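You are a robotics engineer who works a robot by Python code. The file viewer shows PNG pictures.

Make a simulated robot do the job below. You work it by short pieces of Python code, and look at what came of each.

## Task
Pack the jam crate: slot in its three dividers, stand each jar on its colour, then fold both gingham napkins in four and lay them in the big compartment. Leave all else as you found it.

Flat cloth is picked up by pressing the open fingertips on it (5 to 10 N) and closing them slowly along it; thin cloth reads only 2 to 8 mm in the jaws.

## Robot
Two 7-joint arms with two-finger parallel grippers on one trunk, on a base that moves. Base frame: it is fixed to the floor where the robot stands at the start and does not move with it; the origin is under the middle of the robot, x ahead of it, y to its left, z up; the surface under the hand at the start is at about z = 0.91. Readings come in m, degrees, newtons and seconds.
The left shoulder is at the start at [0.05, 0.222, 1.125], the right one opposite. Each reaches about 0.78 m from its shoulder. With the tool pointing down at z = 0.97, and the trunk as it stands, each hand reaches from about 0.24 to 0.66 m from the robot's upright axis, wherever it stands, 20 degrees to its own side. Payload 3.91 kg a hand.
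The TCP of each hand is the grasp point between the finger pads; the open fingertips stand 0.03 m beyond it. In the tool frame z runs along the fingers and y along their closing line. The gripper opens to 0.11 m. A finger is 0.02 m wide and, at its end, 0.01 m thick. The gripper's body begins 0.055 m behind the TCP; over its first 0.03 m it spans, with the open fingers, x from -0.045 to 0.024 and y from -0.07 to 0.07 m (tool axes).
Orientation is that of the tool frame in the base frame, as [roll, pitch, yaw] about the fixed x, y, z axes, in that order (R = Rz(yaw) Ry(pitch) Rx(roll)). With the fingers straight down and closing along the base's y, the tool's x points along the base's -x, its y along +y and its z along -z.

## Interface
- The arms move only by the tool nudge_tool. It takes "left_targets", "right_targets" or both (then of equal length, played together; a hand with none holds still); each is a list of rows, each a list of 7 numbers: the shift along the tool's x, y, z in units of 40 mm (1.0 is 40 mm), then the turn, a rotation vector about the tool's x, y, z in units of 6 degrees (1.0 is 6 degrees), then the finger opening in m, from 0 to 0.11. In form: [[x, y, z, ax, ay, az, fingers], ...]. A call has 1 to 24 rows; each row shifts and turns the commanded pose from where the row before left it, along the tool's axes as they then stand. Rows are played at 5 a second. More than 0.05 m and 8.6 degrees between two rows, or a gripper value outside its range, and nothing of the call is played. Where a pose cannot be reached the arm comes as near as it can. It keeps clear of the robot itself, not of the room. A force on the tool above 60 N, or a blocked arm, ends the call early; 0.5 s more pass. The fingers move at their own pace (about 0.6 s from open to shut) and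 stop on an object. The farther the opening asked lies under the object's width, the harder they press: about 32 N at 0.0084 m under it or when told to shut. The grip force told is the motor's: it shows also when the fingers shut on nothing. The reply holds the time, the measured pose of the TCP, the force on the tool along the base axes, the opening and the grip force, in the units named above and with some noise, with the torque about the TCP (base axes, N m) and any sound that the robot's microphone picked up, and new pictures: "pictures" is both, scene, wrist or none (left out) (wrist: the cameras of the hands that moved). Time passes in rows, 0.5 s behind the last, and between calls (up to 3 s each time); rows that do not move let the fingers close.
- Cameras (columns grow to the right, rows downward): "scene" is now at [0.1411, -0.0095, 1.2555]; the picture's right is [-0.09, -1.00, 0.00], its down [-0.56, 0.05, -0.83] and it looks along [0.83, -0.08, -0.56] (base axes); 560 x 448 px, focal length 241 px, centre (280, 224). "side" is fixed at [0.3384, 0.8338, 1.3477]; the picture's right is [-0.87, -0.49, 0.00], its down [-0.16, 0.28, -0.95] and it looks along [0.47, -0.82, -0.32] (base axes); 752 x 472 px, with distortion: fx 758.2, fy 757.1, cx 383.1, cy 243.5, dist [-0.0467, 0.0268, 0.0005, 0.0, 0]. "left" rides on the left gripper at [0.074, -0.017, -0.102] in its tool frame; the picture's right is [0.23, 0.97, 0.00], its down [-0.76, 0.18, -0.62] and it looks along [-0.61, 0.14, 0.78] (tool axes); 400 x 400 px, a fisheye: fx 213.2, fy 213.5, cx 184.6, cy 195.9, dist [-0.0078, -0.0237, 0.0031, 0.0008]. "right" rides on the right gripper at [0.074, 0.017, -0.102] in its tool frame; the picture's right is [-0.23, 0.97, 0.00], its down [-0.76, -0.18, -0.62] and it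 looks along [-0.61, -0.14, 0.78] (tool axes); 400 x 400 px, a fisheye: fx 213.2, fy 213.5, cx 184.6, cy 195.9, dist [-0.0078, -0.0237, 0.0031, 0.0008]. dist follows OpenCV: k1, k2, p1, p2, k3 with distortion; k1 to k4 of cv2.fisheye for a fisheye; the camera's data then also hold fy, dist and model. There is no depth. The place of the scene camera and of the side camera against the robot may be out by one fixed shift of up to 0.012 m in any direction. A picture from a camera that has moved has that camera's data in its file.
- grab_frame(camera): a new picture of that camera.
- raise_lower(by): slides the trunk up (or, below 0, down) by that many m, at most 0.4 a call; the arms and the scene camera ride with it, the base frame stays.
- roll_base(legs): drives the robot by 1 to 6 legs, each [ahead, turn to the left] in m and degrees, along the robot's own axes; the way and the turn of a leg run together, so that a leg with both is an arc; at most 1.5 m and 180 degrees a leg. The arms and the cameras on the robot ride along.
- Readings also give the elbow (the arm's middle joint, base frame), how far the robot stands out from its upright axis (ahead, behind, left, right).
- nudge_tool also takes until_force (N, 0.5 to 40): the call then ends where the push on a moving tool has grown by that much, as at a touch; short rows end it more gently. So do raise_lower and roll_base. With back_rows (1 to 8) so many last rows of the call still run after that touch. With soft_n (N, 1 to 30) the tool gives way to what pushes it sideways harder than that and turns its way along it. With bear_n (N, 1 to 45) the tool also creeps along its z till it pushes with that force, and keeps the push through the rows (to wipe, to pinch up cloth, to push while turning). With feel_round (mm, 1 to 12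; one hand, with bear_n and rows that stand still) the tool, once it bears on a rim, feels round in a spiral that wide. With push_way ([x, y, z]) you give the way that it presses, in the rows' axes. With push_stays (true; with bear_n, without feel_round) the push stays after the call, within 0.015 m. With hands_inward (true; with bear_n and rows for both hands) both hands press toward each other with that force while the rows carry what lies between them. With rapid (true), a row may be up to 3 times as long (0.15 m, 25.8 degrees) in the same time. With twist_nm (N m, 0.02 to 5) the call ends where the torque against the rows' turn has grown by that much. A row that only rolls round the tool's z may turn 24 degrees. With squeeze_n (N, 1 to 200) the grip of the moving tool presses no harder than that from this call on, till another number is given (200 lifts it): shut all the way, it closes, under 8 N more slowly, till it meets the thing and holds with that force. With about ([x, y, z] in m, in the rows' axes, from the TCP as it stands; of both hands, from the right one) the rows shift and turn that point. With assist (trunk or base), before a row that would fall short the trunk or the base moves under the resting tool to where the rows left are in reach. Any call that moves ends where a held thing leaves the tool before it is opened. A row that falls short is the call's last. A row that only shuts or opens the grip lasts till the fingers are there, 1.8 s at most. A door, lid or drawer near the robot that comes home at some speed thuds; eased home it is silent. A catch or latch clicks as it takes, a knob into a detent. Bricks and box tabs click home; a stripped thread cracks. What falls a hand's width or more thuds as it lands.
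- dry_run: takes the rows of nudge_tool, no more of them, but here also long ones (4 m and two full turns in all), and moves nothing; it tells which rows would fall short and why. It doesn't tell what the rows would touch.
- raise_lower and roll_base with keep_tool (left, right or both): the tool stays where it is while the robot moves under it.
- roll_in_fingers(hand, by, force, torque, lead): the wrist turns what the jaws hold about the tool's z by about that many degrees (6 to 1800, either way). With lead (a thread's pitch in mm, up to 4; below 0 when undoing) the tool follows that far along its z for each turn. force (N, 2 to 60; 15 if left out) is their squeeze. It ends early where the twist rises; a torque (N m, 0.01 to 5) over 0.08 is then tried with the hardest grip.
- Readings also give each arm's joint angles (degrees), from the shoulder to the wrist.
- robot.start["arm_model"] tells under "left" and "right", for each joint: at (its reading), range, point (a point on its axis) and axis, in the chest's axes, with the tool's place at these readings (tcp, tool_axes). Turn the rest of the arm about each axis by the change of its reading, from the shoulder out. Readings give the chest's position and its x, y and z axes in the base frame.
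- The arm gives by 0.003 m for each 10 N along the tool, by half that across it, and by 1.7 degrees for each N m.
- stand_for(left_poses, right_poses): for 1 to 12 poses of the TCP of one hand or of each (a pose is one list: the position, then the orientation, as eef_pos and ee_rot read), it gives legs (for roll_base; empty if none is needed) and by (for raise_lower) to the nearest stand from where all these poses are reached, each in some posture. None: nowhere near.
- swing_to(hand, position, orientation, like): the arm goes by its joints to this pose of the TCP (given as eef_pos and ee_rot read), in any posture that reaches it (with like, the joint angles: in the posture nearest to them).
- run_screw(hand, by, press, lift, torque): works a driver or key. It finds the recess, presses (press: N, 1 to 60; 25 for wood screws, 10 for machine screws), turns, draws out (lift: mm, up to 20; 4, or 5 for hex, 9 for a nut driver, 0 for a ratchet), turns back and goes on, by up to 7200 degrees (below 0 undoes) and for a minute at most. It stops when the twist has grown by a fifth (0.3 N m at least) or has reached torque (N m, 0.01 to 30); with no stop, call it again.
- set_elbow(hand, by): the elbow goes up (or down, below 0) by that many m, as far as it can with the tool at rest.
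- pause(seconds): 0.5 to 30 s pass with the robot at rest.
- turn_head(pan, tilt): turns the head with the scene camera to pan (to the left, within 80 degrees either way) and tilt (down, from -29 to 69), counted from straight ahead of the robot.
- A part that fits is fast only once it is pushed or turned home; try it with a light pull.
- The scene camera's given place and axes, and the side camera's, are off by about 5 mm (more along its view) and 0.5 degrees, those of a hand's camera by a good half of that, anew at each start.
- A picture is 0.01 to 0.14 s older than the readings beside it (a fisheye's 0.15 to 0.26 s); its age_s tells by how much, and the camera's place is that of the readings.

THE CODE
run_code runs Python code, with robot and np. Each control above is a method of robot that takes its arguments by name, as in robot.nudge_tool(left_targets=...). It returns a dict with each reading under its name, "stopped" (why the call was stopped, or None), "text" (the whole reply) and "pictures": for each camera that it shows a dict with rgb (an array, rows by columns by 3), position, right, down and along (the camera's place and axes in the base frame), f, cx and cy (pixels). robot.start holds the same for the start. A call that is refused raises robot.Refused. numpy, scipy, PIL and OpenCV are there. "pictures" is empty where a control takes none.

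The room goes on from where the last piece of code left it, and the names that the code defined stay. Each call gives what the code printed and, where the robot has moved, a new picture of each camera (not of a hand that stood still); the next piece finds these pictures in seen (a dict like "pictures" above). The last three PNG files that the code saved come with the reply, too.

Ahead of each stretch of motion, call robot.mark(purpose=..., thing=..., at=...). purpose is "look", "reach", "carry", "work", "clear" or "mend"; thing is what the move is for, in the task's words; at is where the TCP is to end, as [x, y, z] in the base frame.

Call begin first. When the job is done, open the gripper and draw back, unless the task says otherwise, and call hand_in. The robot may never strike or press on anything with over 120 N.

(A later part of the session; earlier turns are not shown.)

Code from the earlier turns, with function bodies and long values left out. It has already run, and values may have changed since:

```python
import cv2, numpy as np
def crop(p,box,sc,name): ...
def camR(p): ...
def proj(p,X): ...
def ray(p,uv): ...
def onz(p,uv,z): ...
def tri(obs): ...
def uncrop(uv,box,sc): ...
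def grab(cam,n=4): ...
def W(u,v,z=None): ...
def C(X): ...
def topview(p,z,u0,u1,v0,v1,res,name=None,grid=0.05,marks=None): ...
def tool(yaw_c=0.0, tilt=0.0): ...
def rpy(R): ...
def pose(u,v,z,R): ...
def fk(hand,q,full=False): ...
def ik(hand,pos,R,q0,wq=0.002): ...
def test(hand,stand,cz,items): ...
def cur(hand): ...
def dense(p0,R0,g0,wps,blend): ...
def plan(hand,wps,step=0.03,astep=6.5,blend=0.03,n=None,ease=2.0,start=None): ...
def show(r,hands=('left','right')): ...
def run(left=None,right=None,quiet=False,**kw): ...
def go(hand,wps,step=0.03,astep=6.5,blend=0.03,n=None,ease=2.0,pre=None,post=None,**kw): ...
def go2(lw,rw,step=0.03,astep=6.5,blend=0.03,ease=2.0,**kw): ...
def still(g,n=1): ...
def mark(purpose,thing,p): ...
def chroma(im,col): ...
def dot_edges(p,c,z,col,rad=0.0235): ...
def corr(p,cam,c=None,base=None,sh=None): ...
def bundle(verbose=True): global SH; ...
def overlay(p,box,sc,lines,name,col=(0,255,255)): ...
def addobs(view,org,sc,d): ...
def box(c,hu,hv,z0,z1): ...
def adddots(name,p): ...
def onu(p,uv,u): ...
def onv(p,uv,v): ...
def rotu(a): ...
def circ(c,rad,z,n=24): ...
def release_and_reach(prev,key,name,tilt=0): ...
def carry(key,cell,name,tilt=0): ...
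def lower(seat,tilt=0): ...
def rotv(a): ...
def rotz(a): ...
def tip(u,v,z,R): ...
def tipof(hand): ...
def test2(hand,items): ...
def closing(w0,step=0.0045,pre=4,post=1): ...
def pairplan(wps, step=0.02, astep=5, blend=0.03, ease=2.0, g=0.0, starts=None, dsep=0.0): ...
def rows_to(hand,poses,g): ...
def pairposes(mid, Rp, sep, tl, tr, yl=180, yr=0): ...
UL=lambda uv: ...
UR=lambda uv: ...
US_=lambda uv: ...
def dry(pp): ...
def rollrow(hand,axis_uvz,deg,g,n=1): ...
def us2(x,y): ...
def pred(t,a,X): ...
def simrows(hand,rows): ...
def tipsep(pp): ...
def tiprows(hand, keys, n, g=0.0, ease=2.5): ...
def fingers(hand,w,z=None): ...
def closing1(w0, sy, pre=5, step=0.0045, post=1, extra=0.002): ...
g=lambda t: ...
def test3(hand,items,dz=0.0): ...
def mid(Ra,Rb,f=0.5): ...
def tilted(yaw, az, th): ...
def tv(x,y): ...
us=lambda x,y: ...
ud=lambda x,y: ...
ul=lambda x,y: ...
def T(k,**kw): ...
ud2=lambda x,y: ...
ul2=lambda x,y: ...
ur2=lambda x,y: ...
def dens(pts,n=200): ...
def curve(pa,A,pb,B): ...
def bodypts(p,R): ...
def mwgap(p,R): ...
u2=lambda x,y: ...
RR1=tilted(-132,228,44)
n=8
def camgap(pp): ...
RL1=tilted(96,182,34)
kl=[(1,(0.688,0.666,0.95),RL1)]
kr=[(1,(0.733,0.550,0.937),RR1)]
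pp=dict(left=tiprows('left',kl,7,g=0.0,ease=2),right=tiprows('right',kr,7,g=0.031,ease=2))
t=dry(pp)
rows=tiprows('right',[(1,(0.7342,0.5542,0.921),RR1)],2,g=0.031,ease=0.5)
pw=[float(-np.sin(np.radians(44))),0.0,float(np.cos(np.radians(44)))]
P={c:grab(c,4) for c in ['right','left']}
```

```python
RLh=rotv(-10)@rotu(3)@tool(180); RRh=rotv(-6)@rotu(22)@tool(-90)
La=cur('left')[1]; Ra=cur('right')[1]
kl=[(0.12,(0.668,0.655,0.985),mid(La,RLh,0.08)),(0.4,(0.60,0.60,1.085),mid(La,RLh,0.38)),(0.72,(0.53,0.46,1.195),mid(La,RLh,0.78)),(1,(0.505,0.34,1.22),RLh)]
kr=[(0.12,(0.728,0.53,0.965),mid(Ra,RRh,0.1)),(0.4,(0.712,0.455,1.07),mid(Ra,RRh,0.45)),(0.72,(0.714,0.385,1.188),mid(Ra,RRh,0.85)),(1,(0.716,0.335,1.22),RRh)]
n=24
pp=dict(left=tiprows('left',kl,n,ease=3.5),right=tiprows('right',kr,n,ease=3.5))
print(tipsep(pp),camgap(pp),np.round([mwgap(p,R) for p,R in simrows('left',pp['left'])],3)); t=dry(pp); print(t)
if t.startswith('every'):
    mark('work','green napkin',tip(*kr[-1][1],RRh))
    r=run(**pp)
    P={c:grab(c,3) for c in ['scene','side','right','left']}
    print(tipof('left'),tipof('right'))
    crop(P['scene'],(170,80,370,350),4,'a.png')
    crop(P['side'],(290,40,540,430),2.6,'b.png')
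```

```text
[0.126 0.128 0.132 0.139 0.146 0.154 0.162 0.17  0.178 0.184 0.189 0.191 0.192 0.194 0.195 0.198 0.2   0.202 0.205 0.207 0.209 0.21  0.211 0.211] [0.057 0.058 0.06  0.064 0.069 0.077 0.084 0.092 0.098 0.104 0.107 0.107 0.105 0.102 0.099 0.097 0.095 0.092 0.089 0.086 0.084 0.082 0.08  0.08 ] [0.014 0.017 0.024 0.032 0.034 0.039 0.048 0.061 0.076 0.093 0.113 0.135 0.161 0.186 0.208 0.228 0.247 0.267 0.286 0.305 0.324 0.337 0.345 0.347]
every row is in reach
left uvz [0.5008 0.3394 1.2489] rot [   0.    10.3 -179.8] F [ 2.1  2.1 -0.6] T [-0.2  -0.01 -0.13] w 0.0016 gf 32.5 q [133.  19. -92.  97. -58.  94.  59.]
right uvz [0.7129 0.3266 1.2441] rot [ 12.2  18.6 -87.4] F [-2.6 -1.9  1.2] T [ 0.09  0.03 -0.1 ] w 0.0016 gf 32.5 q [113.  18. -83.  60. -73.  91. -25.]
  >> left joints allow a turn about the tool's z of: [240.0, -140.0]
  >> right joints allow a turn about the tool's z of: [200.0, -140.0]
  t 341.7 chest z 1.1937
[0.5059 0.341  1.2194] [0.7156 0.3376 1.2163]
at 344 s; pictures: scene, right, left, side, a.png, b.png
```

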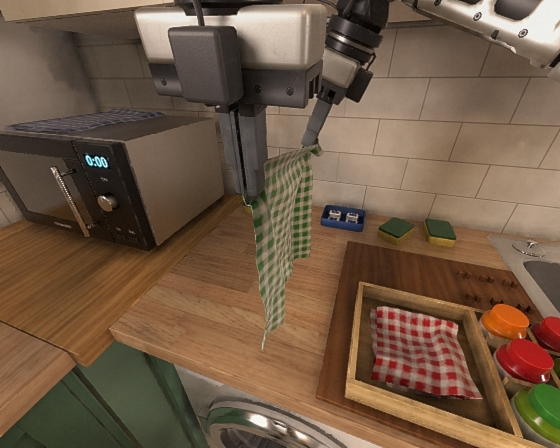

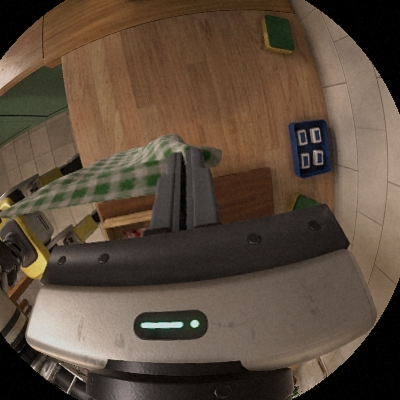

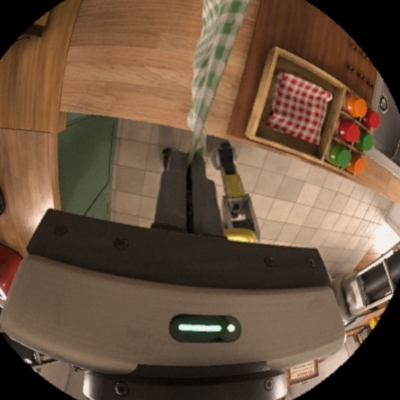

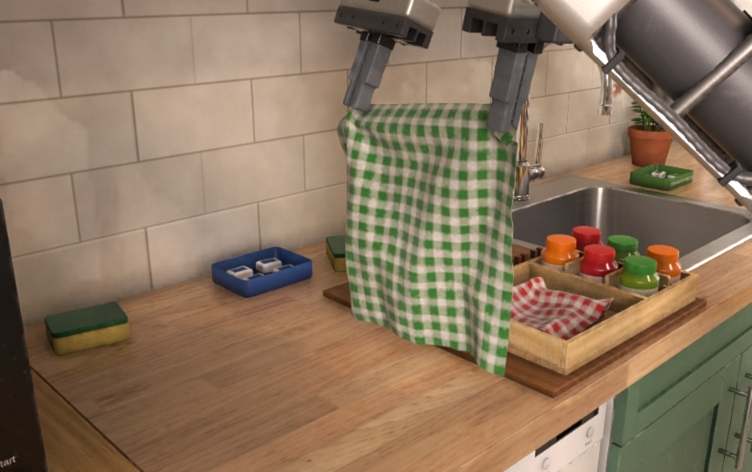

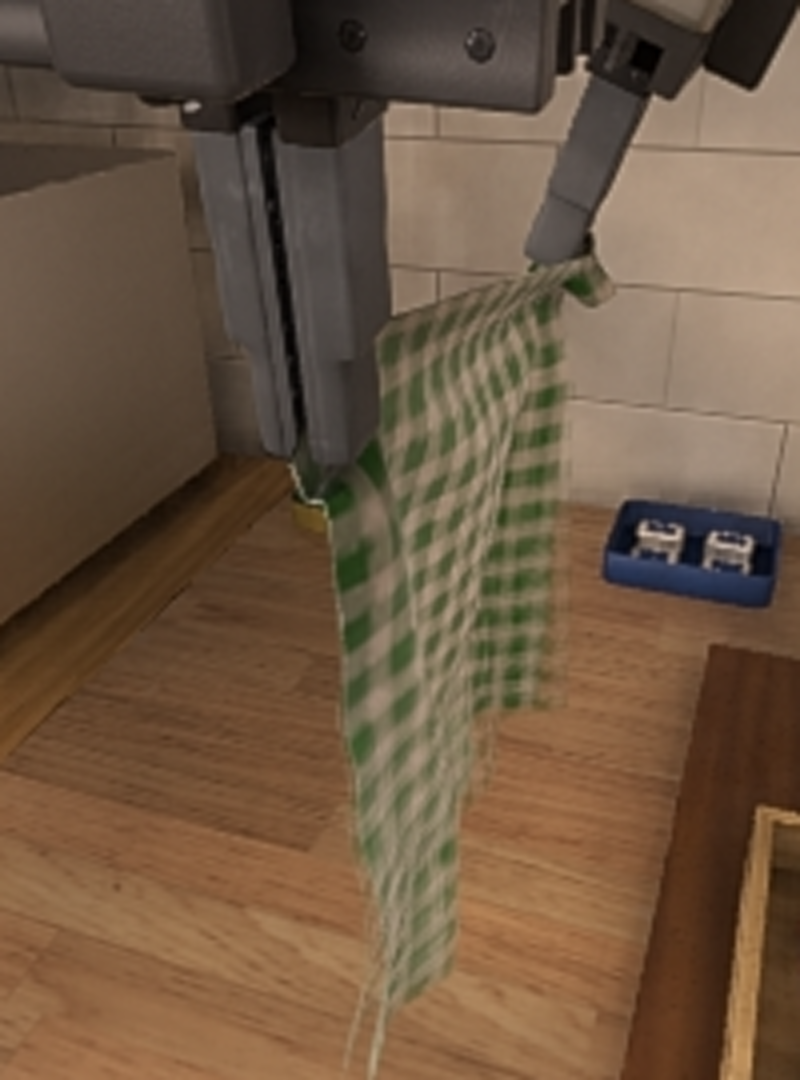

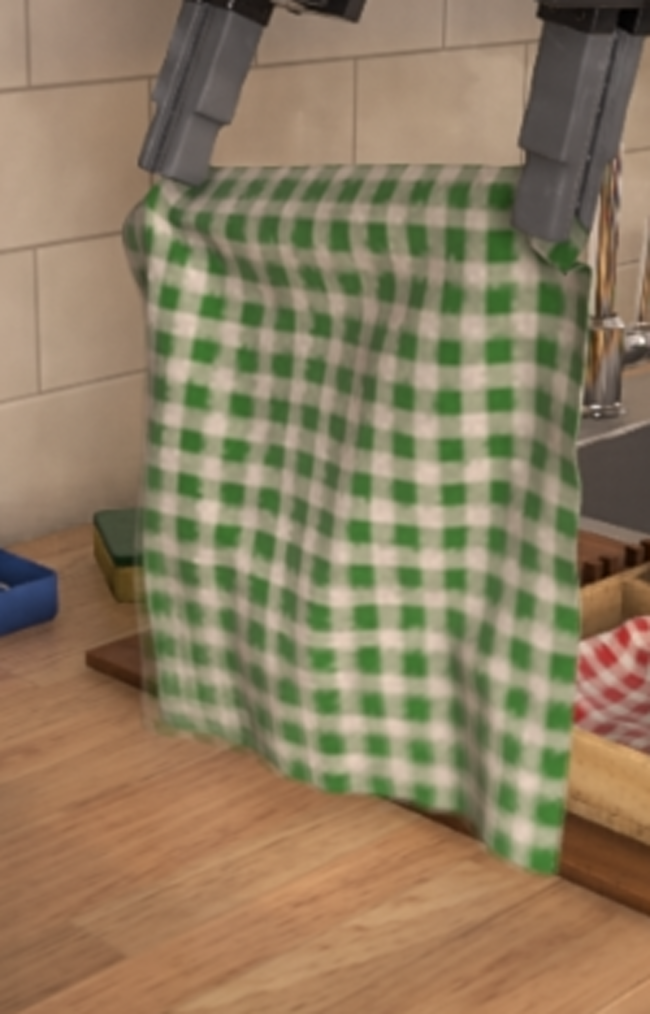

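```python
P={c:grab(c,2) for c in ['scene','side','right','left']}
crop(P['scene'],(220,130,340,370),4.5,'a.png')
crop(P['side'],(320,80,540,400),3,'b.png')
crop(P['right'],(0,100,260,240),4,'c.png')
```

```text
at 344 s; pictures: a.png, b.png, c.png
```

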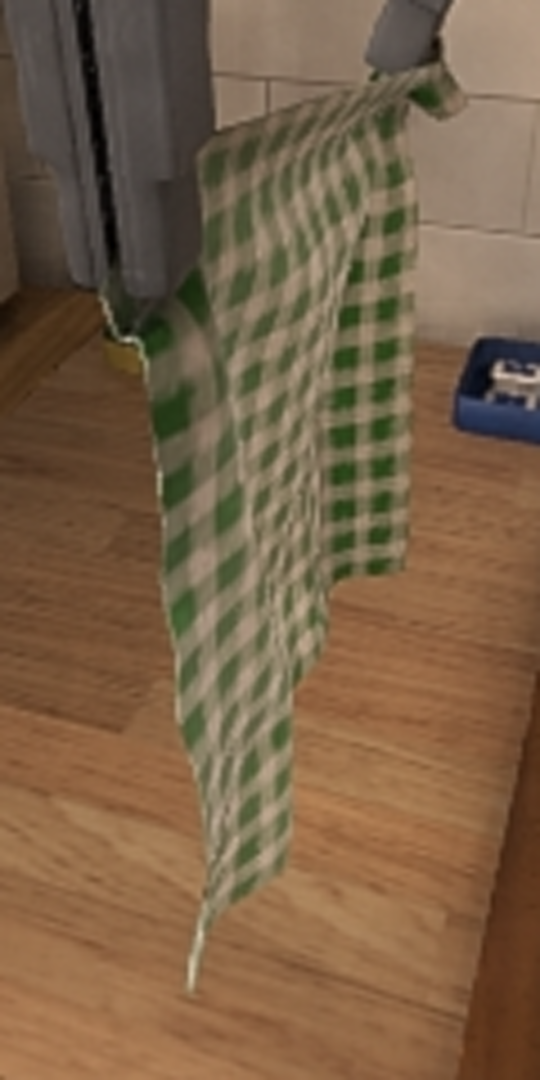

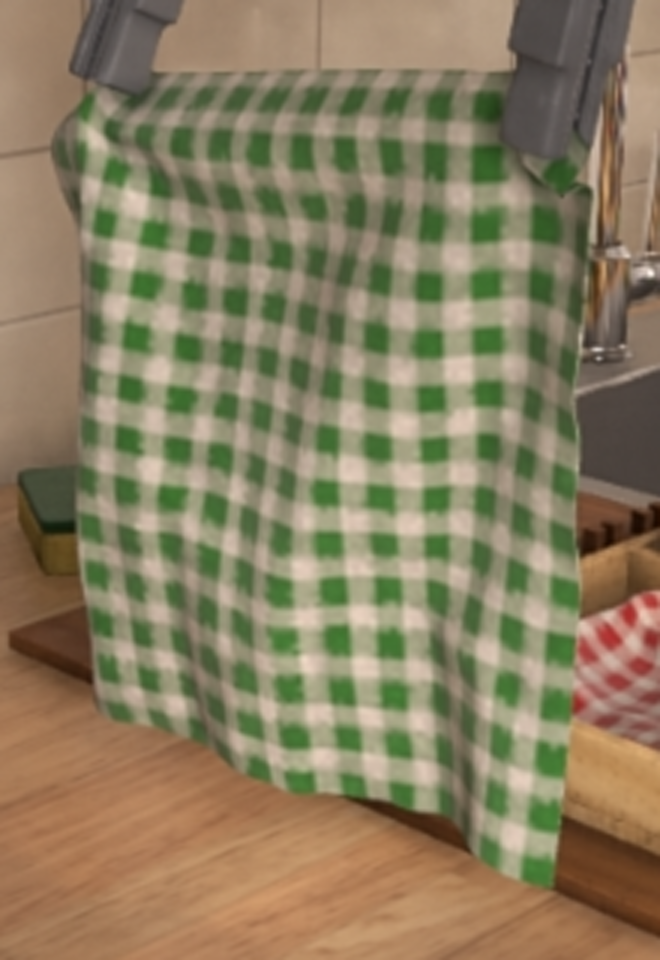

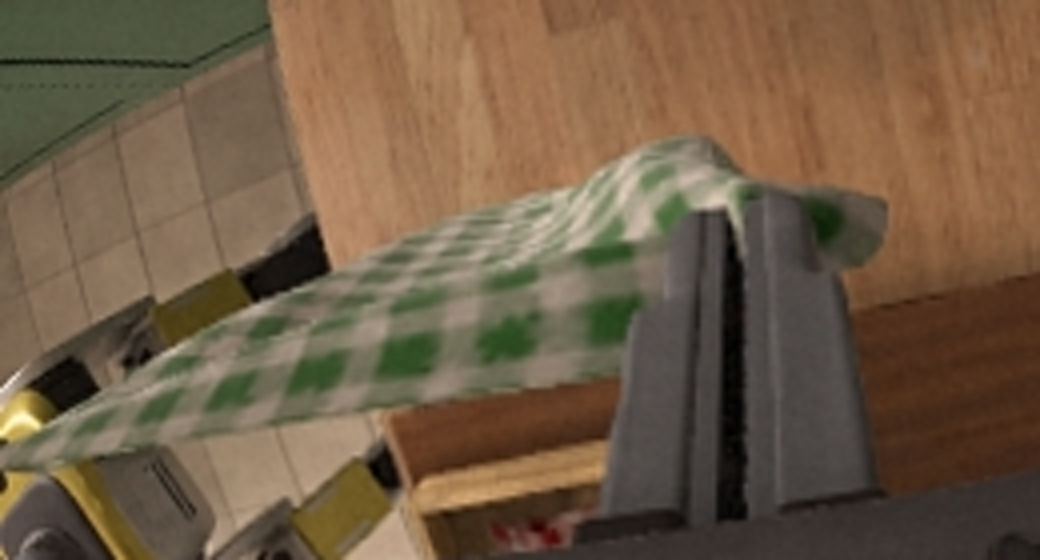

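```python
S=corr(P['scene'],'scene'); Sd=corr(P['side'],'side')
us=lambda x,y: uncrop((x,y),(220,130,340,370),4.5)
ud=lambda x,y: uncrop((x,y),(320,80,540,400),3)
for k,a,b in [('near low corner',(192,995),(552,888)),('wave',(283,868),(440,812)),('far bend',(330,582),(102,715)),('far top corner',(465,110),(52,150))]:
    X,e=tri([(S,us(*a)),(Sd,ud(*b))]); print(k,C(X),e)
print(C(onz(S,us(405,568),0.96)))
```

```text
near low corner [0.489  0.3375 0.9639] [array([-0. ,  0.8]), array([-0.8, -0.7])]
wave [0.5466 0.3259 0.9654] [array([-0. , -1.2]), array([1.2, 1.2])]
far bend [0.702  0.3555 0.9653] [array([-0.,  1.]), array([-1. , -1.5])]
far top corner [0.767  0.321  1.1804] [array([-0.2,  1.8]), array([-0.6, -2.7])]
[[0.7345 0.3255 0.96  ]]
at 344 s; pictures: none, as the robot has not moved
```

```python
RL1=rotv(-6)@rotu(-8)@tool(180); RR1=rotv(-6)@rotu(22)@tool(-90)
kr=[(0.22,(0.720,0.305,1.174),RR1),(0.47,(0.721,0.348,1.126),RR1),(1,(0.721,0.462,1.04),rotv(-6)@rotu(24)@tool(-90))]
kl=[(0.22,(0.511,0.307,1.175),mid(cur('left')[1],RL1,0.5)),(0.47,(0.512,0.35,1.127),RL1),(1,(0.512,0.464,1.04),rotv(-3)@rotu(-8)@tool(180))]
n=18
pp=dict(left=tiprows('left',kl,n),right=tiprows('right',kr,n))
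print(tipsep(pp),camgap(pp)); t=dry(pp); print(t)
if t.startswith('every'):
    mark('work','green napkin',tip(*kr[-1][1],kr[-1][2]))
    r=run(**pp)
    P={c:grab(c,3) for c in ['scene','side','right','left']}
    print(tipof('left'),tipof('right'))
    topview(corr(P['scene'],'scene'),0.912,0.44,0.80,0.24,0.54,0.0004,'a.png')
    crop(P['scene'],(150,170,350,380),4.5,'b.png')
    topview(corr(P['left'],'left'),0.912,0.44,0.80,0.24,0.54,0.0004,'c.png')
```

```text
[0.21  0.209 0.209 0.209 0.209 0.209 0.209 0.209 0.209 0.209 0.209 0.209 0.209 0.209 0.209 0.209 0.209 0.209] [0.077 0.078 0.078 0.08  0.081 0.082 0.084 0.085 0.086 0.086 0.086 0.085 0.085 0.085 0.085 0.085 0.085 0.085]
every row is in reach
left uvz [0.5108 0.4683 1.0695] rot [  8.4   0.5 179.7] F [-0.4 -0.7  1.6] T [ 0.25 -0.28 -0.06] w 0.0016 gf 31.6 q [ 111.   44. -104.  109.  -71.   79.   42.]
right uvz [0.7189 0.4497 1.0661] rot [ 13.9  20.5 -85.9] F [-1.  -0.2 -1.1] T [ 0.07 -0.25 -0.18] w 0.0016 gf 31.5 q [ 95.   1. -90.  47. -82.  69. -26.]
  >> left joints allow a turn about the tool's z of: [210.0, -150.0]
  >> right joints allow a turn about the tool's z of: [200.0, -140.0]
  t 347.5 chest z 1.1923
[0.5124 0.4642 1.0398] [0.7219 0.4618 1.0388]
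at 348 s; pictures: scene, right, left, side, a.png, b.png, c.png
```

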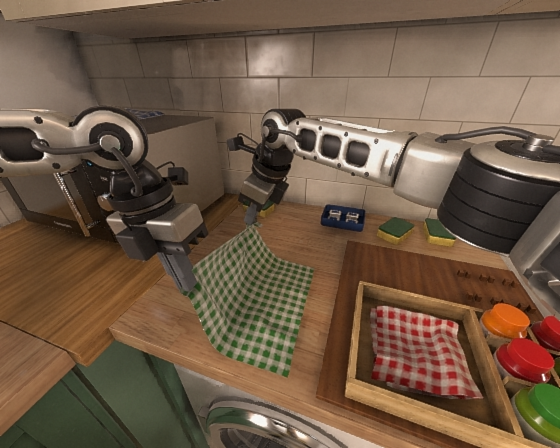

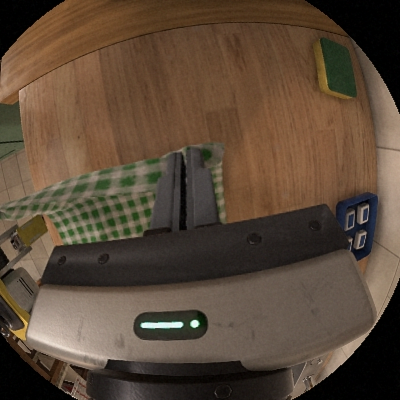

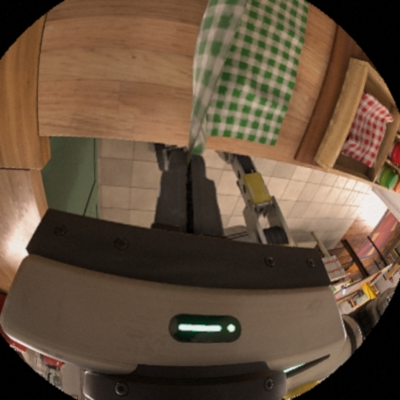

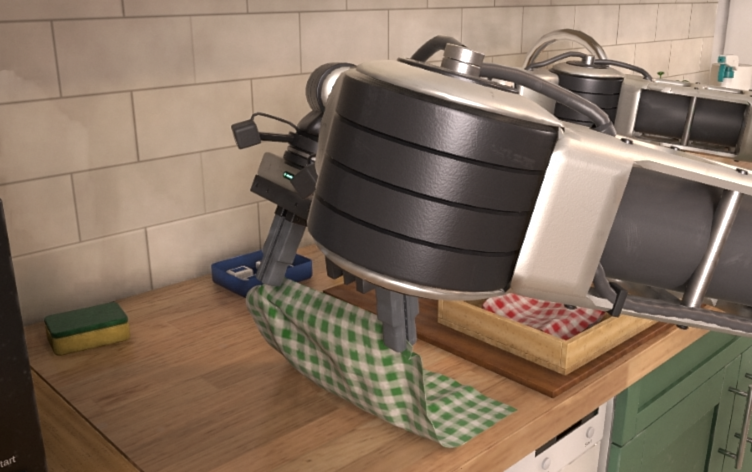

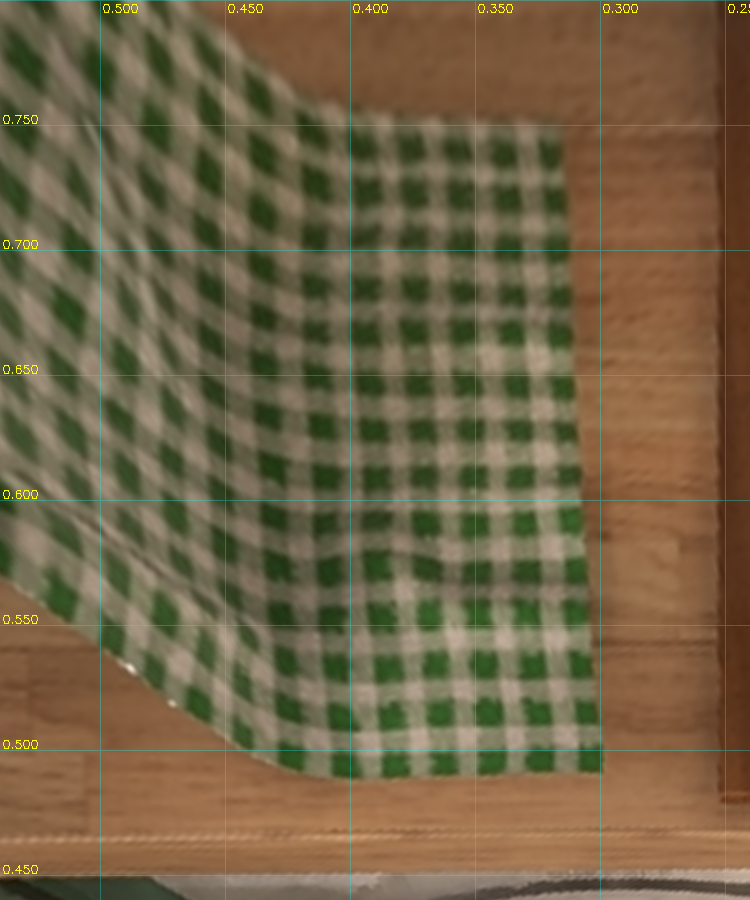

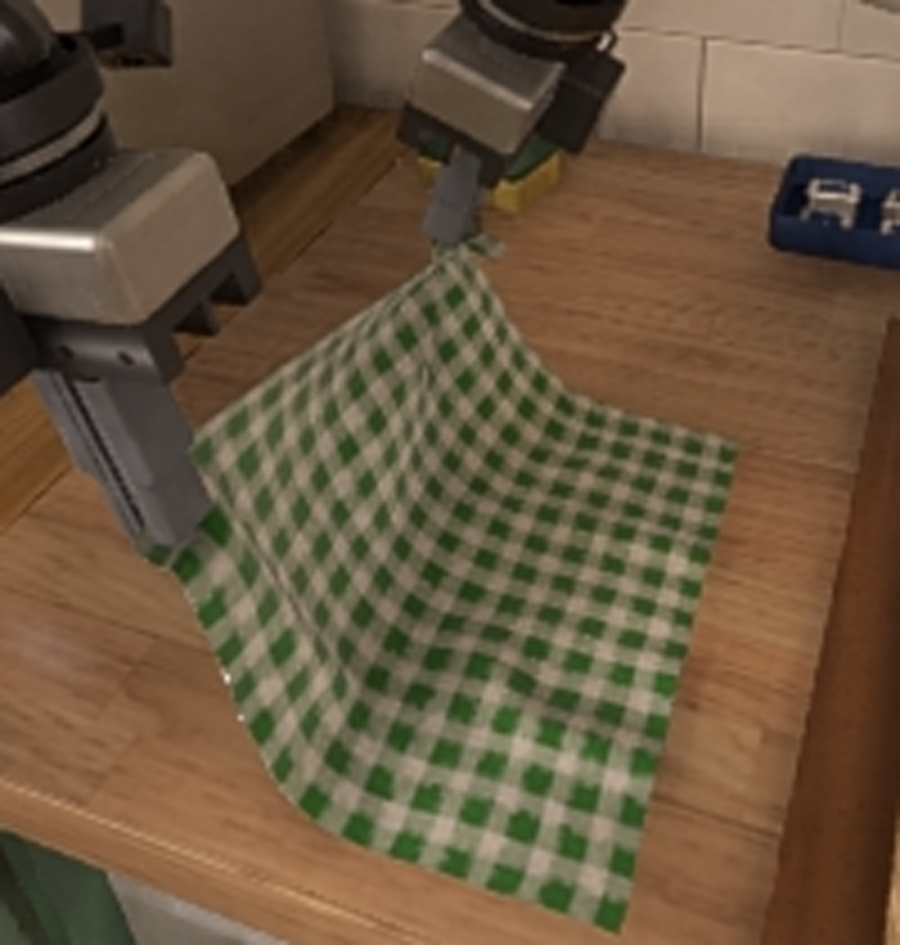

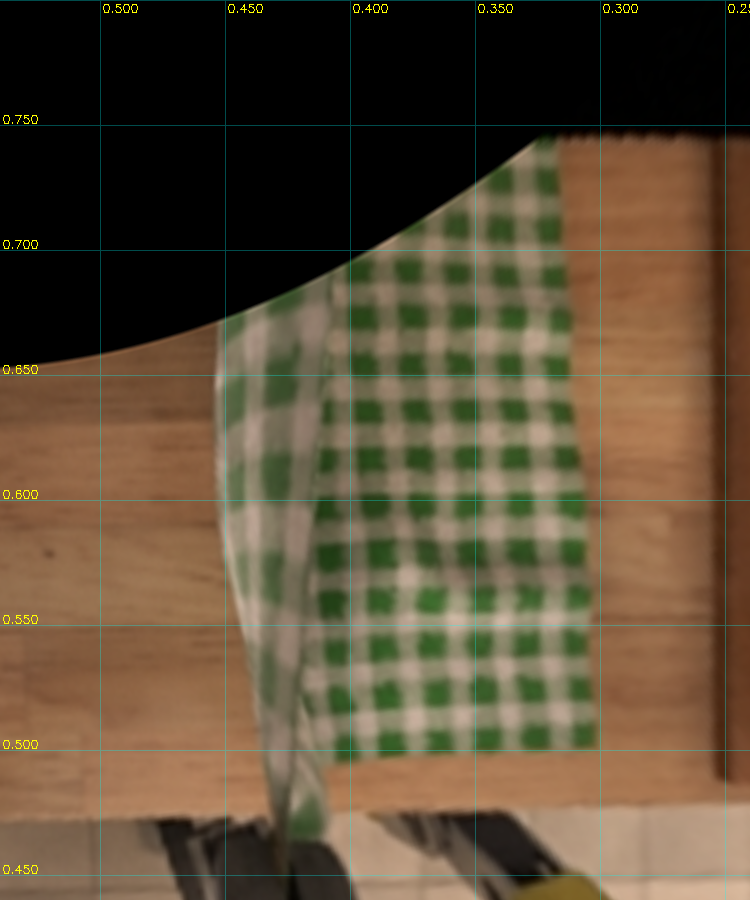

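```python
RR2=rotz(3)@rotu(35)@tool(-90); RL2=rotz(3)@rotv(-3)@rotu(22)@tool(180)
Ra=cur('right')[1]; La=cur('left')[1]
kr=[(0.3,(0.721,0.416,1.02),mid(Ra,RR2,0.35)),(0.65,(0.720,0.367,0.972),mid(Ra,RR2,0.75)),(1,(0.719,0.341,0.927),RR2)]
kl=[(0.3,(0.512,0.415,1.02),mid(La,RL2,0.35)),(0.65,(0.511,0.364,0.971),mid(La,RL2,0.75)),(1,(0.510,0.336,0.923),RL2)]
n=11
pp=dict(left=tiprows('left',kl,n),right=tiprows('right',kr,n))
print(tipsep(pp),camgap(pp)); t=dry(pp); print(t)
if t.startswith('every'):
    mark('work','green napkin',tip(*kr[-1][1],kr[-1][2]))
    r=run(**pp)
    P={c:grab(c,4) for c in ['scene','side','right','left']}
    print(tipof('left'),tipof('right'))
    crop(P['side'],(260,290,560,472),4,'a.png')
    topview(corr(P['left'],'left'),0.914,0.44,0.80,0.24,0.54,0.0004,'b.png')
    topview(corr(P['right'],'right'),0.914,0.44,0.80,0.24,0.54,0.0004,'c.png')
```

```text
[0.209 0.209 0.209 0.209 0.209 0.209 0.209 0.209 0.209 0.209 0.209] [0.084 0.081 0.078 0.074 0.071 0.069 0.067 0.065 0.064 0.063 0.063]
every row is in reach
left uvz [0.5088 0.3235 0.9513] rot [ -20.2    9.4 -178.1] F [0.8 1.7 1.8] T [-0.08  0.02  0.06] w 0.0016 gf 31.8 q [ 105.   -2. -116.  100.  -85.   83.   82.]
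right uvz [0.72   0.3237 0.9518] rot [ 11.7  33.  -83.6] F [-0.7 -0.  -1.8] T [ 0.1  0.  -0.1] w 0.0016 gf 32.8 q [ 78.  31. -87.  74. -79.  55. -37.]
  >> left joints allow a turn about the tool's z of: [250.0, -90.0]
  >> right joints allow a turn about the tool's z of: [240.0, -130.0]
  t 350.2 chest z 1.1931
[0.5097 0.3348 0.9235] [0.7191 0.3408 0.9272]
at 350 s; pictures: scene, right, left, side, a.png, b.png, c.png
```

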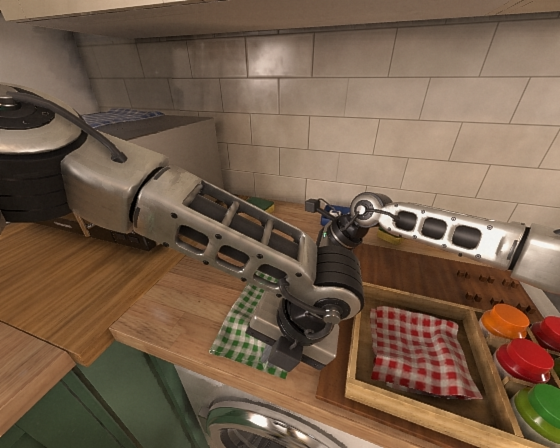

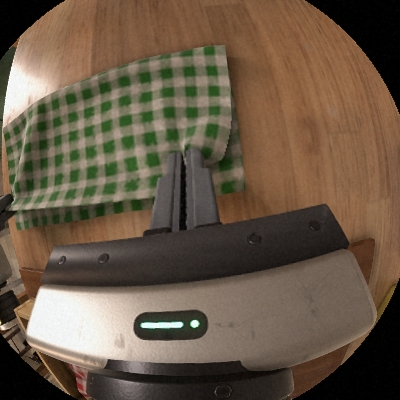

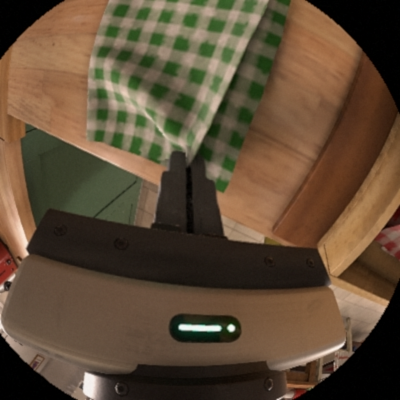

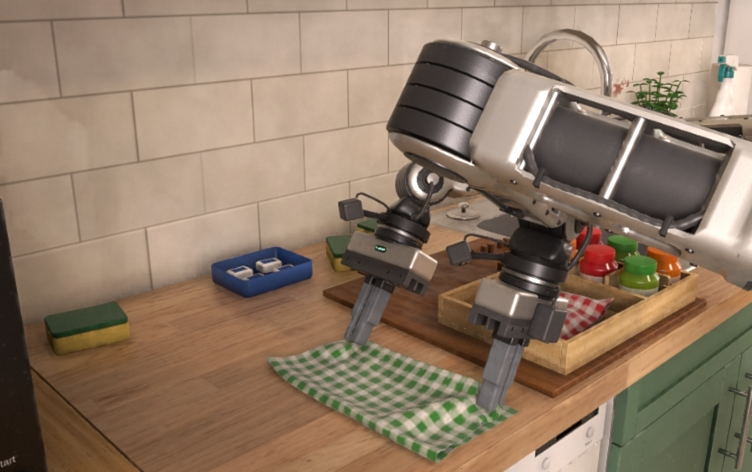

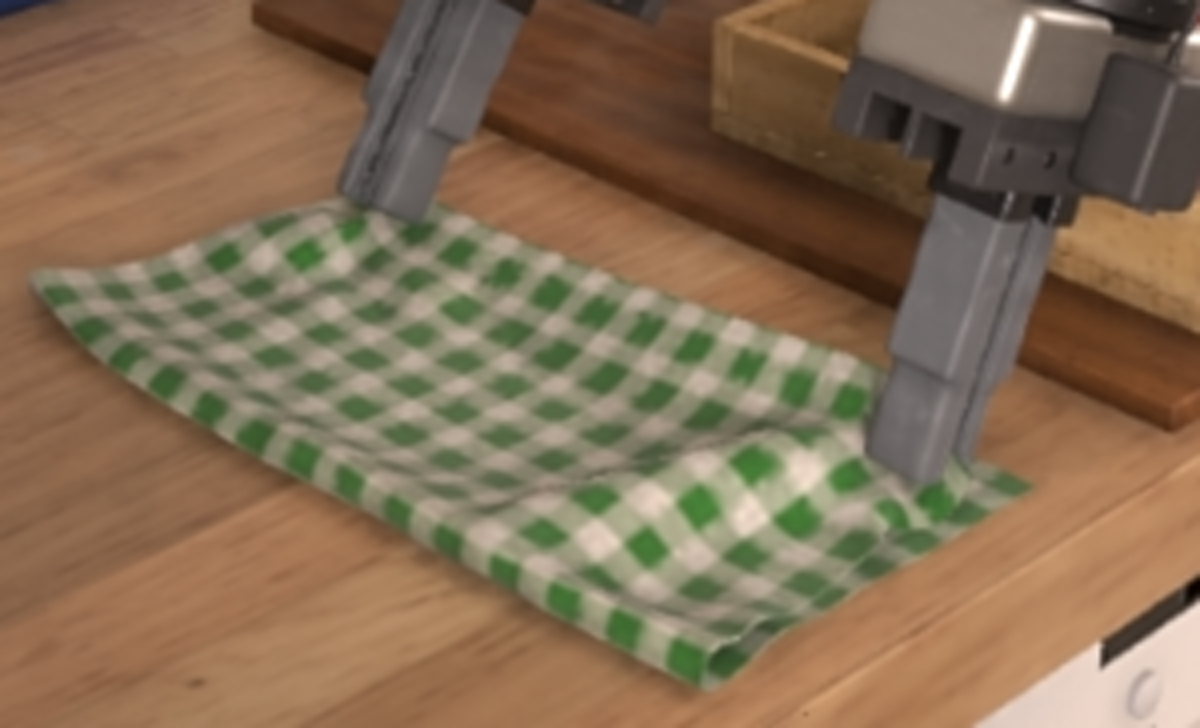

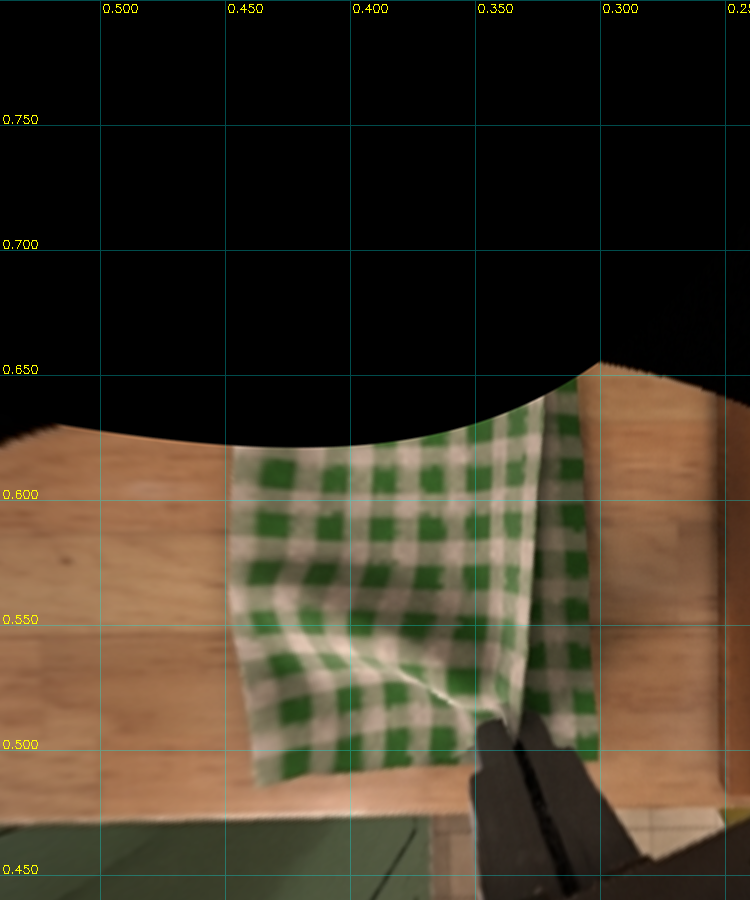

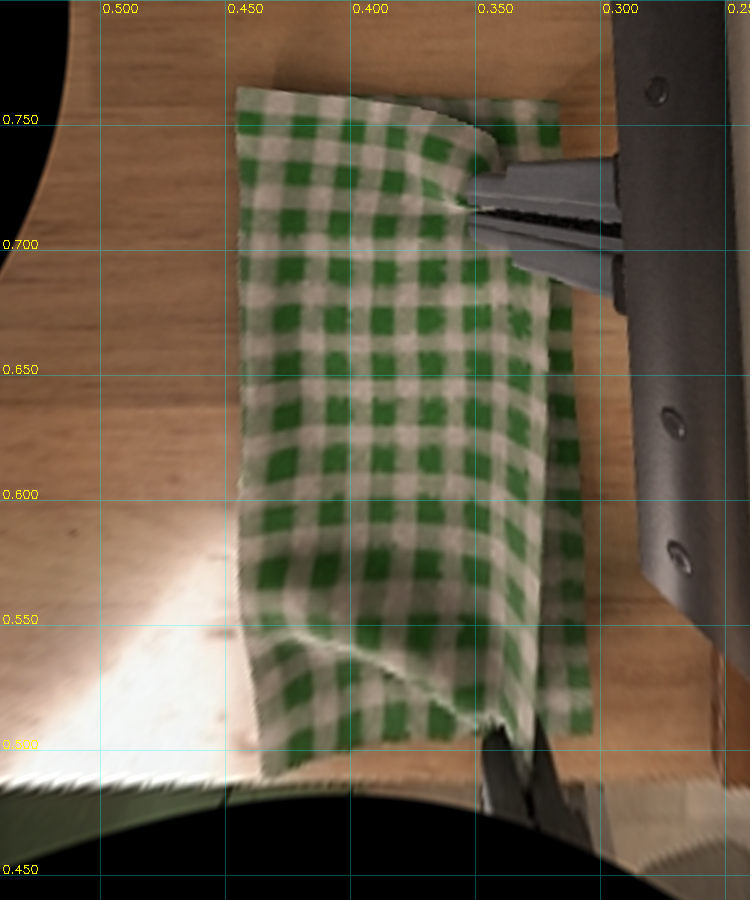

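```python
kr=[(0.6,(0.719,0.356,0.937),RR2),(1,(0.719,0.353,0.928),RR2)]
kl=[(0.6,(0.510,0.349,0.933),RL2),(1,(0.510,0.346,0.923),RL2)]
pp=dict(left=tiprows('left',kl,4,ease=1),right=tiprows('right',kr,4,ease=1))
mark('work','green napkin',tip(*kr[-1][1],RR2))
r=run(**pp)
P={c:grab(c,4) for c in ['side','right']}
print(tipof('left'),tipof('right'))
crop(P['side'],(260,290,560,472),4,'a.png')
topview(corr(P['right'],'right'),0.914,0.44,0.80,0.24,0.54,0.0004,'c.png')
```

```text
left uvz [0.5094 0.3344 0.9505] rot [ -20.2    9.4 -178.2] F [0.3 1.  1.8] T [-0.15  0.03  0.04] w 0.0016 gf 31.9 q [ 105.   -0. -117.  101.  -86.   82.   81.]
right uvz [0.7201 0.3355 0.9529] rot [ 11.8  33.5 -83.6] F [ 0.3 -1.7 -1.3] T [ 0.23  0.09 -0.11] w 0.0016 gf 32.0 q [ 78.  29. -87.  72. -79.  55. -37.]
  >> left joints allow a turn about the tool's z of: [250.0, -90.0]
  >> right joints allow a turn about the tool's z of: [240.0, -130.0]
  t 351.6 chest z 1.1931
[0.5104 0.3457 0.9227] [0.7191 0.3528 0.9284]
at 352 s; pictures: scene, right, left, side, a.png, c.png
```

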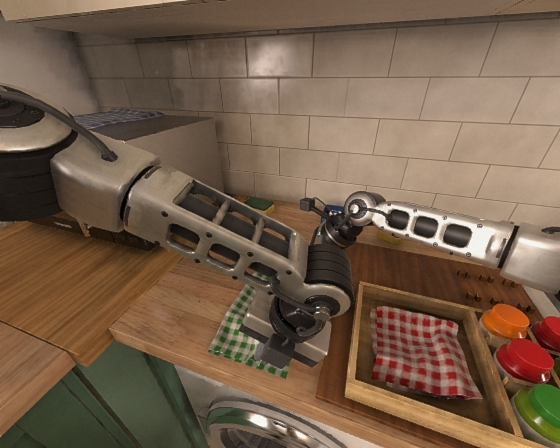

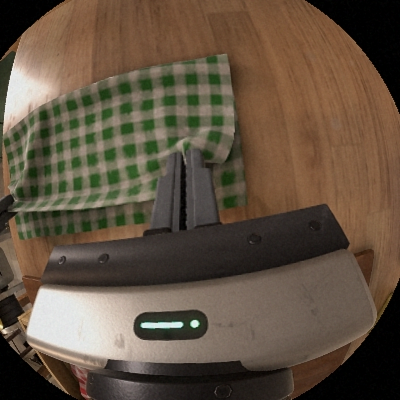

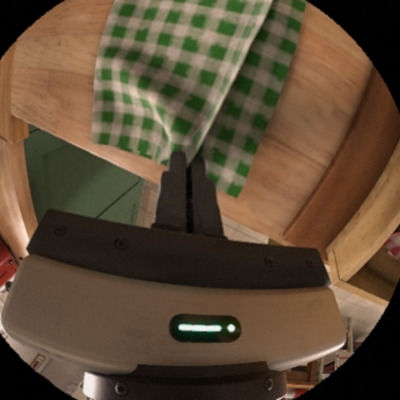

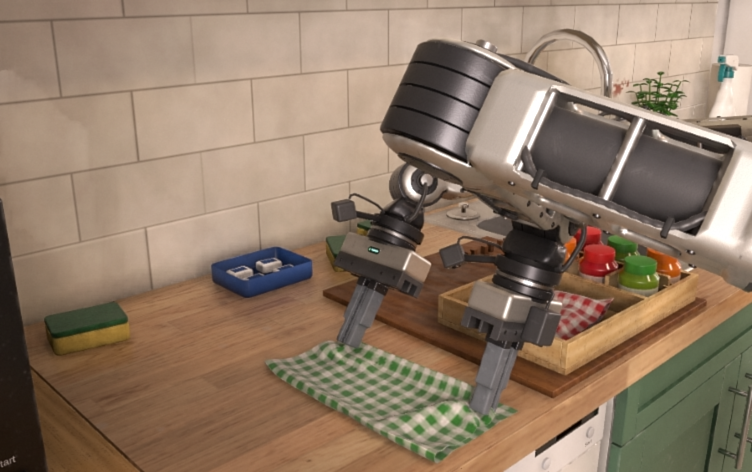

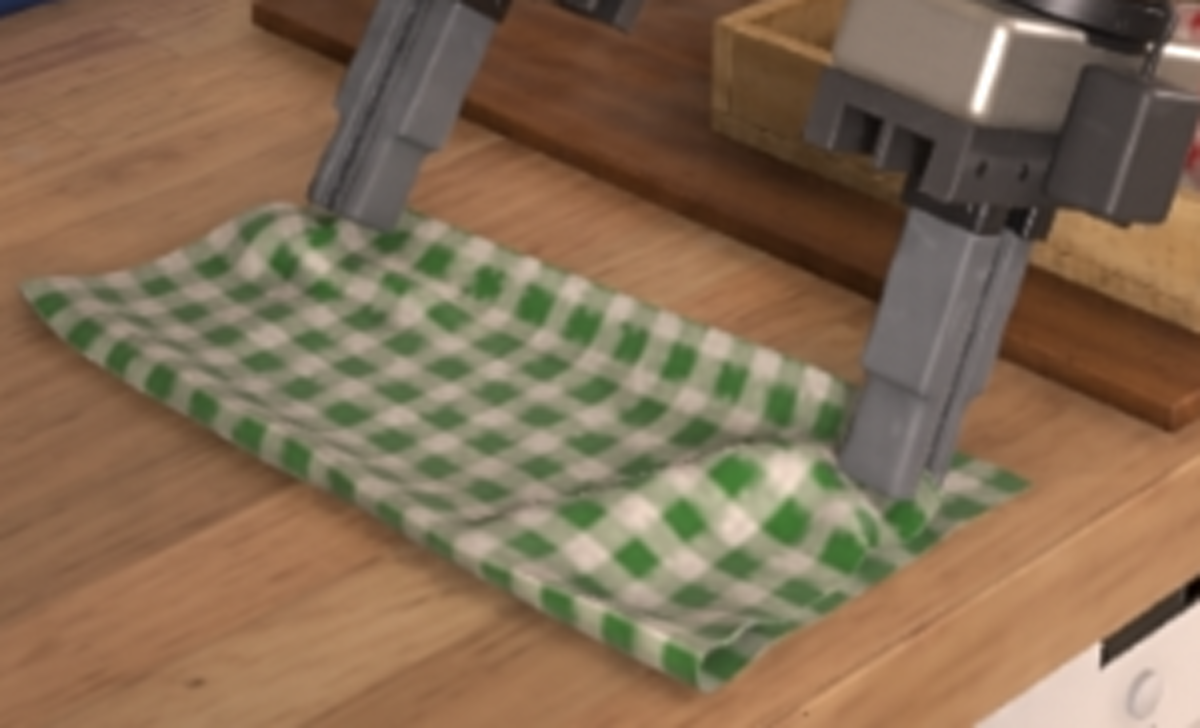

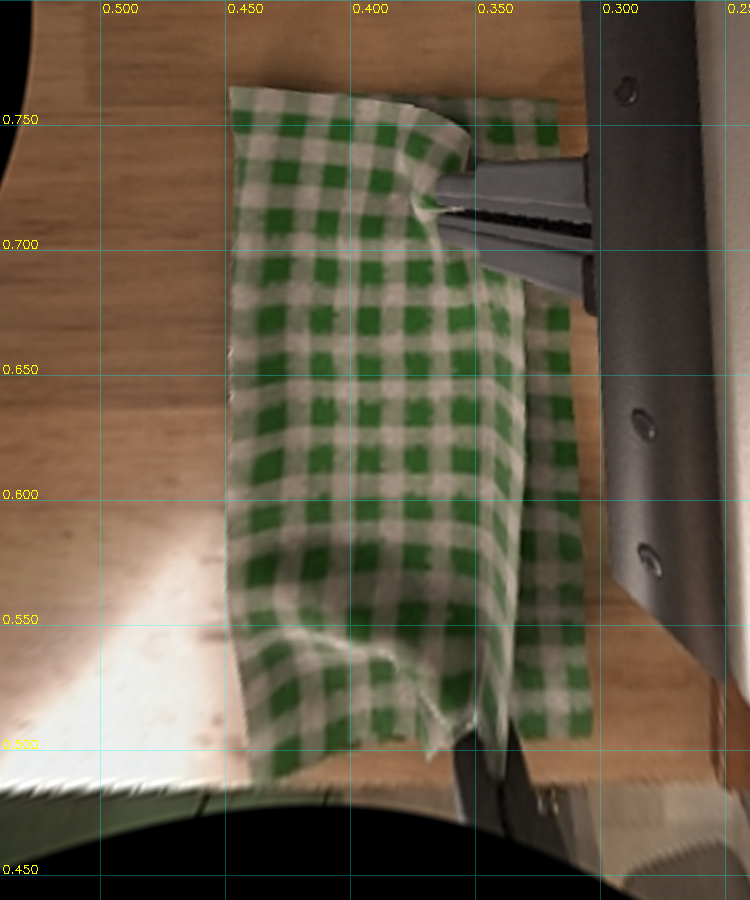

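```python
RLq=rotz(2)@rotu(-25)@tool(90); RRq=rotz(3)@rotu(31)@tool(-90)
Ra=cur('right')[1]; La=cur('left')[1]
kr=[(0.08,(0.719,0.351,0.934),Ra),(0.2,(0.727,0.346,0.936),Ra),(0.36,(0.727,0.33,0.972),Ra),(0.7,(0.69,0.305,0.985),RRq),(1,(0.63,0.31,0.972),RRq)]
kl=[(0.08,(0.510,0.344,0.923),La),(0.2,(0.510,0.328,0.929),La),(0.34,(0.51,0.325,0.972),mid(La,RLq,0.05)),(0.7,(0.545,0.43,1.0),mid(La,RLq,0.7)),(1,(0.626,0.432,0.972),RLq)]
gl=lambda t: 0.016 if t<0.36 else 0.04
gr=lambda t: 0.0 if t<0.04 else (0.025 if t<0.14 else 0.04)
n=24
pp=dict(left=tiprows('left',kl,n,g=gl,ease=1.5),right=tiprows('right',kr,n,g=gr,ease=1.5))
def camcam(pp):
    return np.round([np.linalg.norm(p+R@np.array([0.085,-0.02,-0.118])-q-Q@np.array([0.085,0.02,-0.118])) for (p,R),(q,Q) in zip(simrows('left',pp['left']),simrows('right',pp['right']))],3)
print(np.abs(np.array(pp['left'])).max(0),camgap(pp),camcam(pp)); t=dry(pp); print(t)
```

```text
[0.1696 0.5124 0.4012 0.522  0.4553 1.1319 0.04  ] [0.062 0.062 0.062 0.065 0.068 0.07  0.073 0.075 0.078 0.084 0.091 0.101 0.114 0.127 0.139 0.149 0.153 0.156 0.159 0.16  0.159 0.157 0.152 0.149] [0.156 0.156 0.158 0.162 0.166 0.166 0.166 0.166 0.168 0.168 0.167 0.166 0.165 0.166 0.166 0.166 0.161 0.153 0.146 0.137 0.129 0.12  0.113 0.111]
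every row is in reach
at 352 s; pictures: scene, side
```

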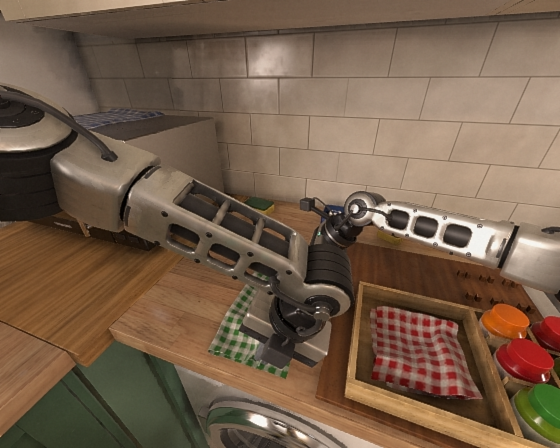

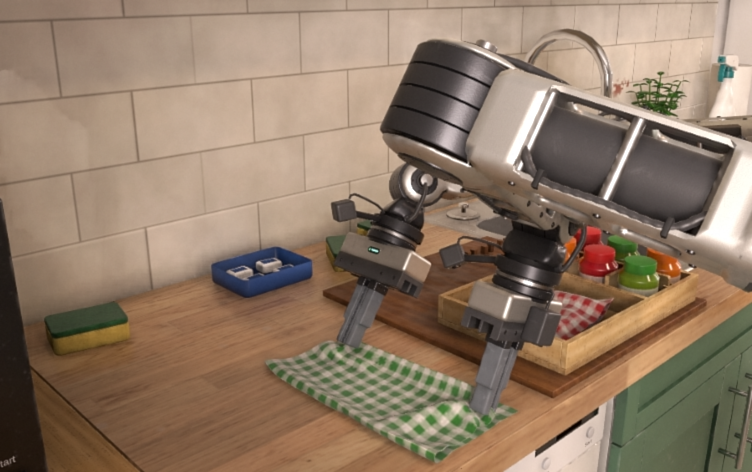

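```python
mark('clear','green napkin',tip(*kr[-1][1],RRq))
r=run(**pp)
P={c:grab(c,4) for c in ['scene','side','right','left']}
print(tipof('left'),tipof('right'))
topview(corr(P['scene'],'scene'),0.914,0.44,0.80,0.24,0.54,0.0004,'a.png')
topview(corr(P['left'],'left'),0.914,0.44,0.80,0.24,0.54,0.0004,'b.png')
topview(corr(P['right'],'right'),0.914,0.44,0.80,0.24,0.54,0.0004,'c.png')
```

```text
left uvz [0.6252 0.4456 0.9985] rot [ 8.3 24.1 94. ] F [-2.5 -0.1  1.6] T [ 0.22 -0.61  0.13] w 0.0397 gf 0.1 q [ 91.  28. -96.  73. -64.  74. -67.]
right uvz [0.6306 0.2942 0.9973] rot [ 10.2  29.3 -84.1] F [ 1.  -1.8 -0.4] T [0.25 0.2  0.1 ] w 0.0397 gf 0.2 q [ 86.  41. -91. 103. -87.  57. -14.]
  >> left joints allow a turn about the tool's z of: [110.0, -260.0]
  >> right joints allow a turn about the tool's z of: [190.0, -150.0]
  t 357.0 chest z 1.1931
[0.6256 0.4328 0.9714] [0.6297 0.3096 0.9716]
at 357 s; pictures: scene, right, left, side, a.png, b.png, c.png
```

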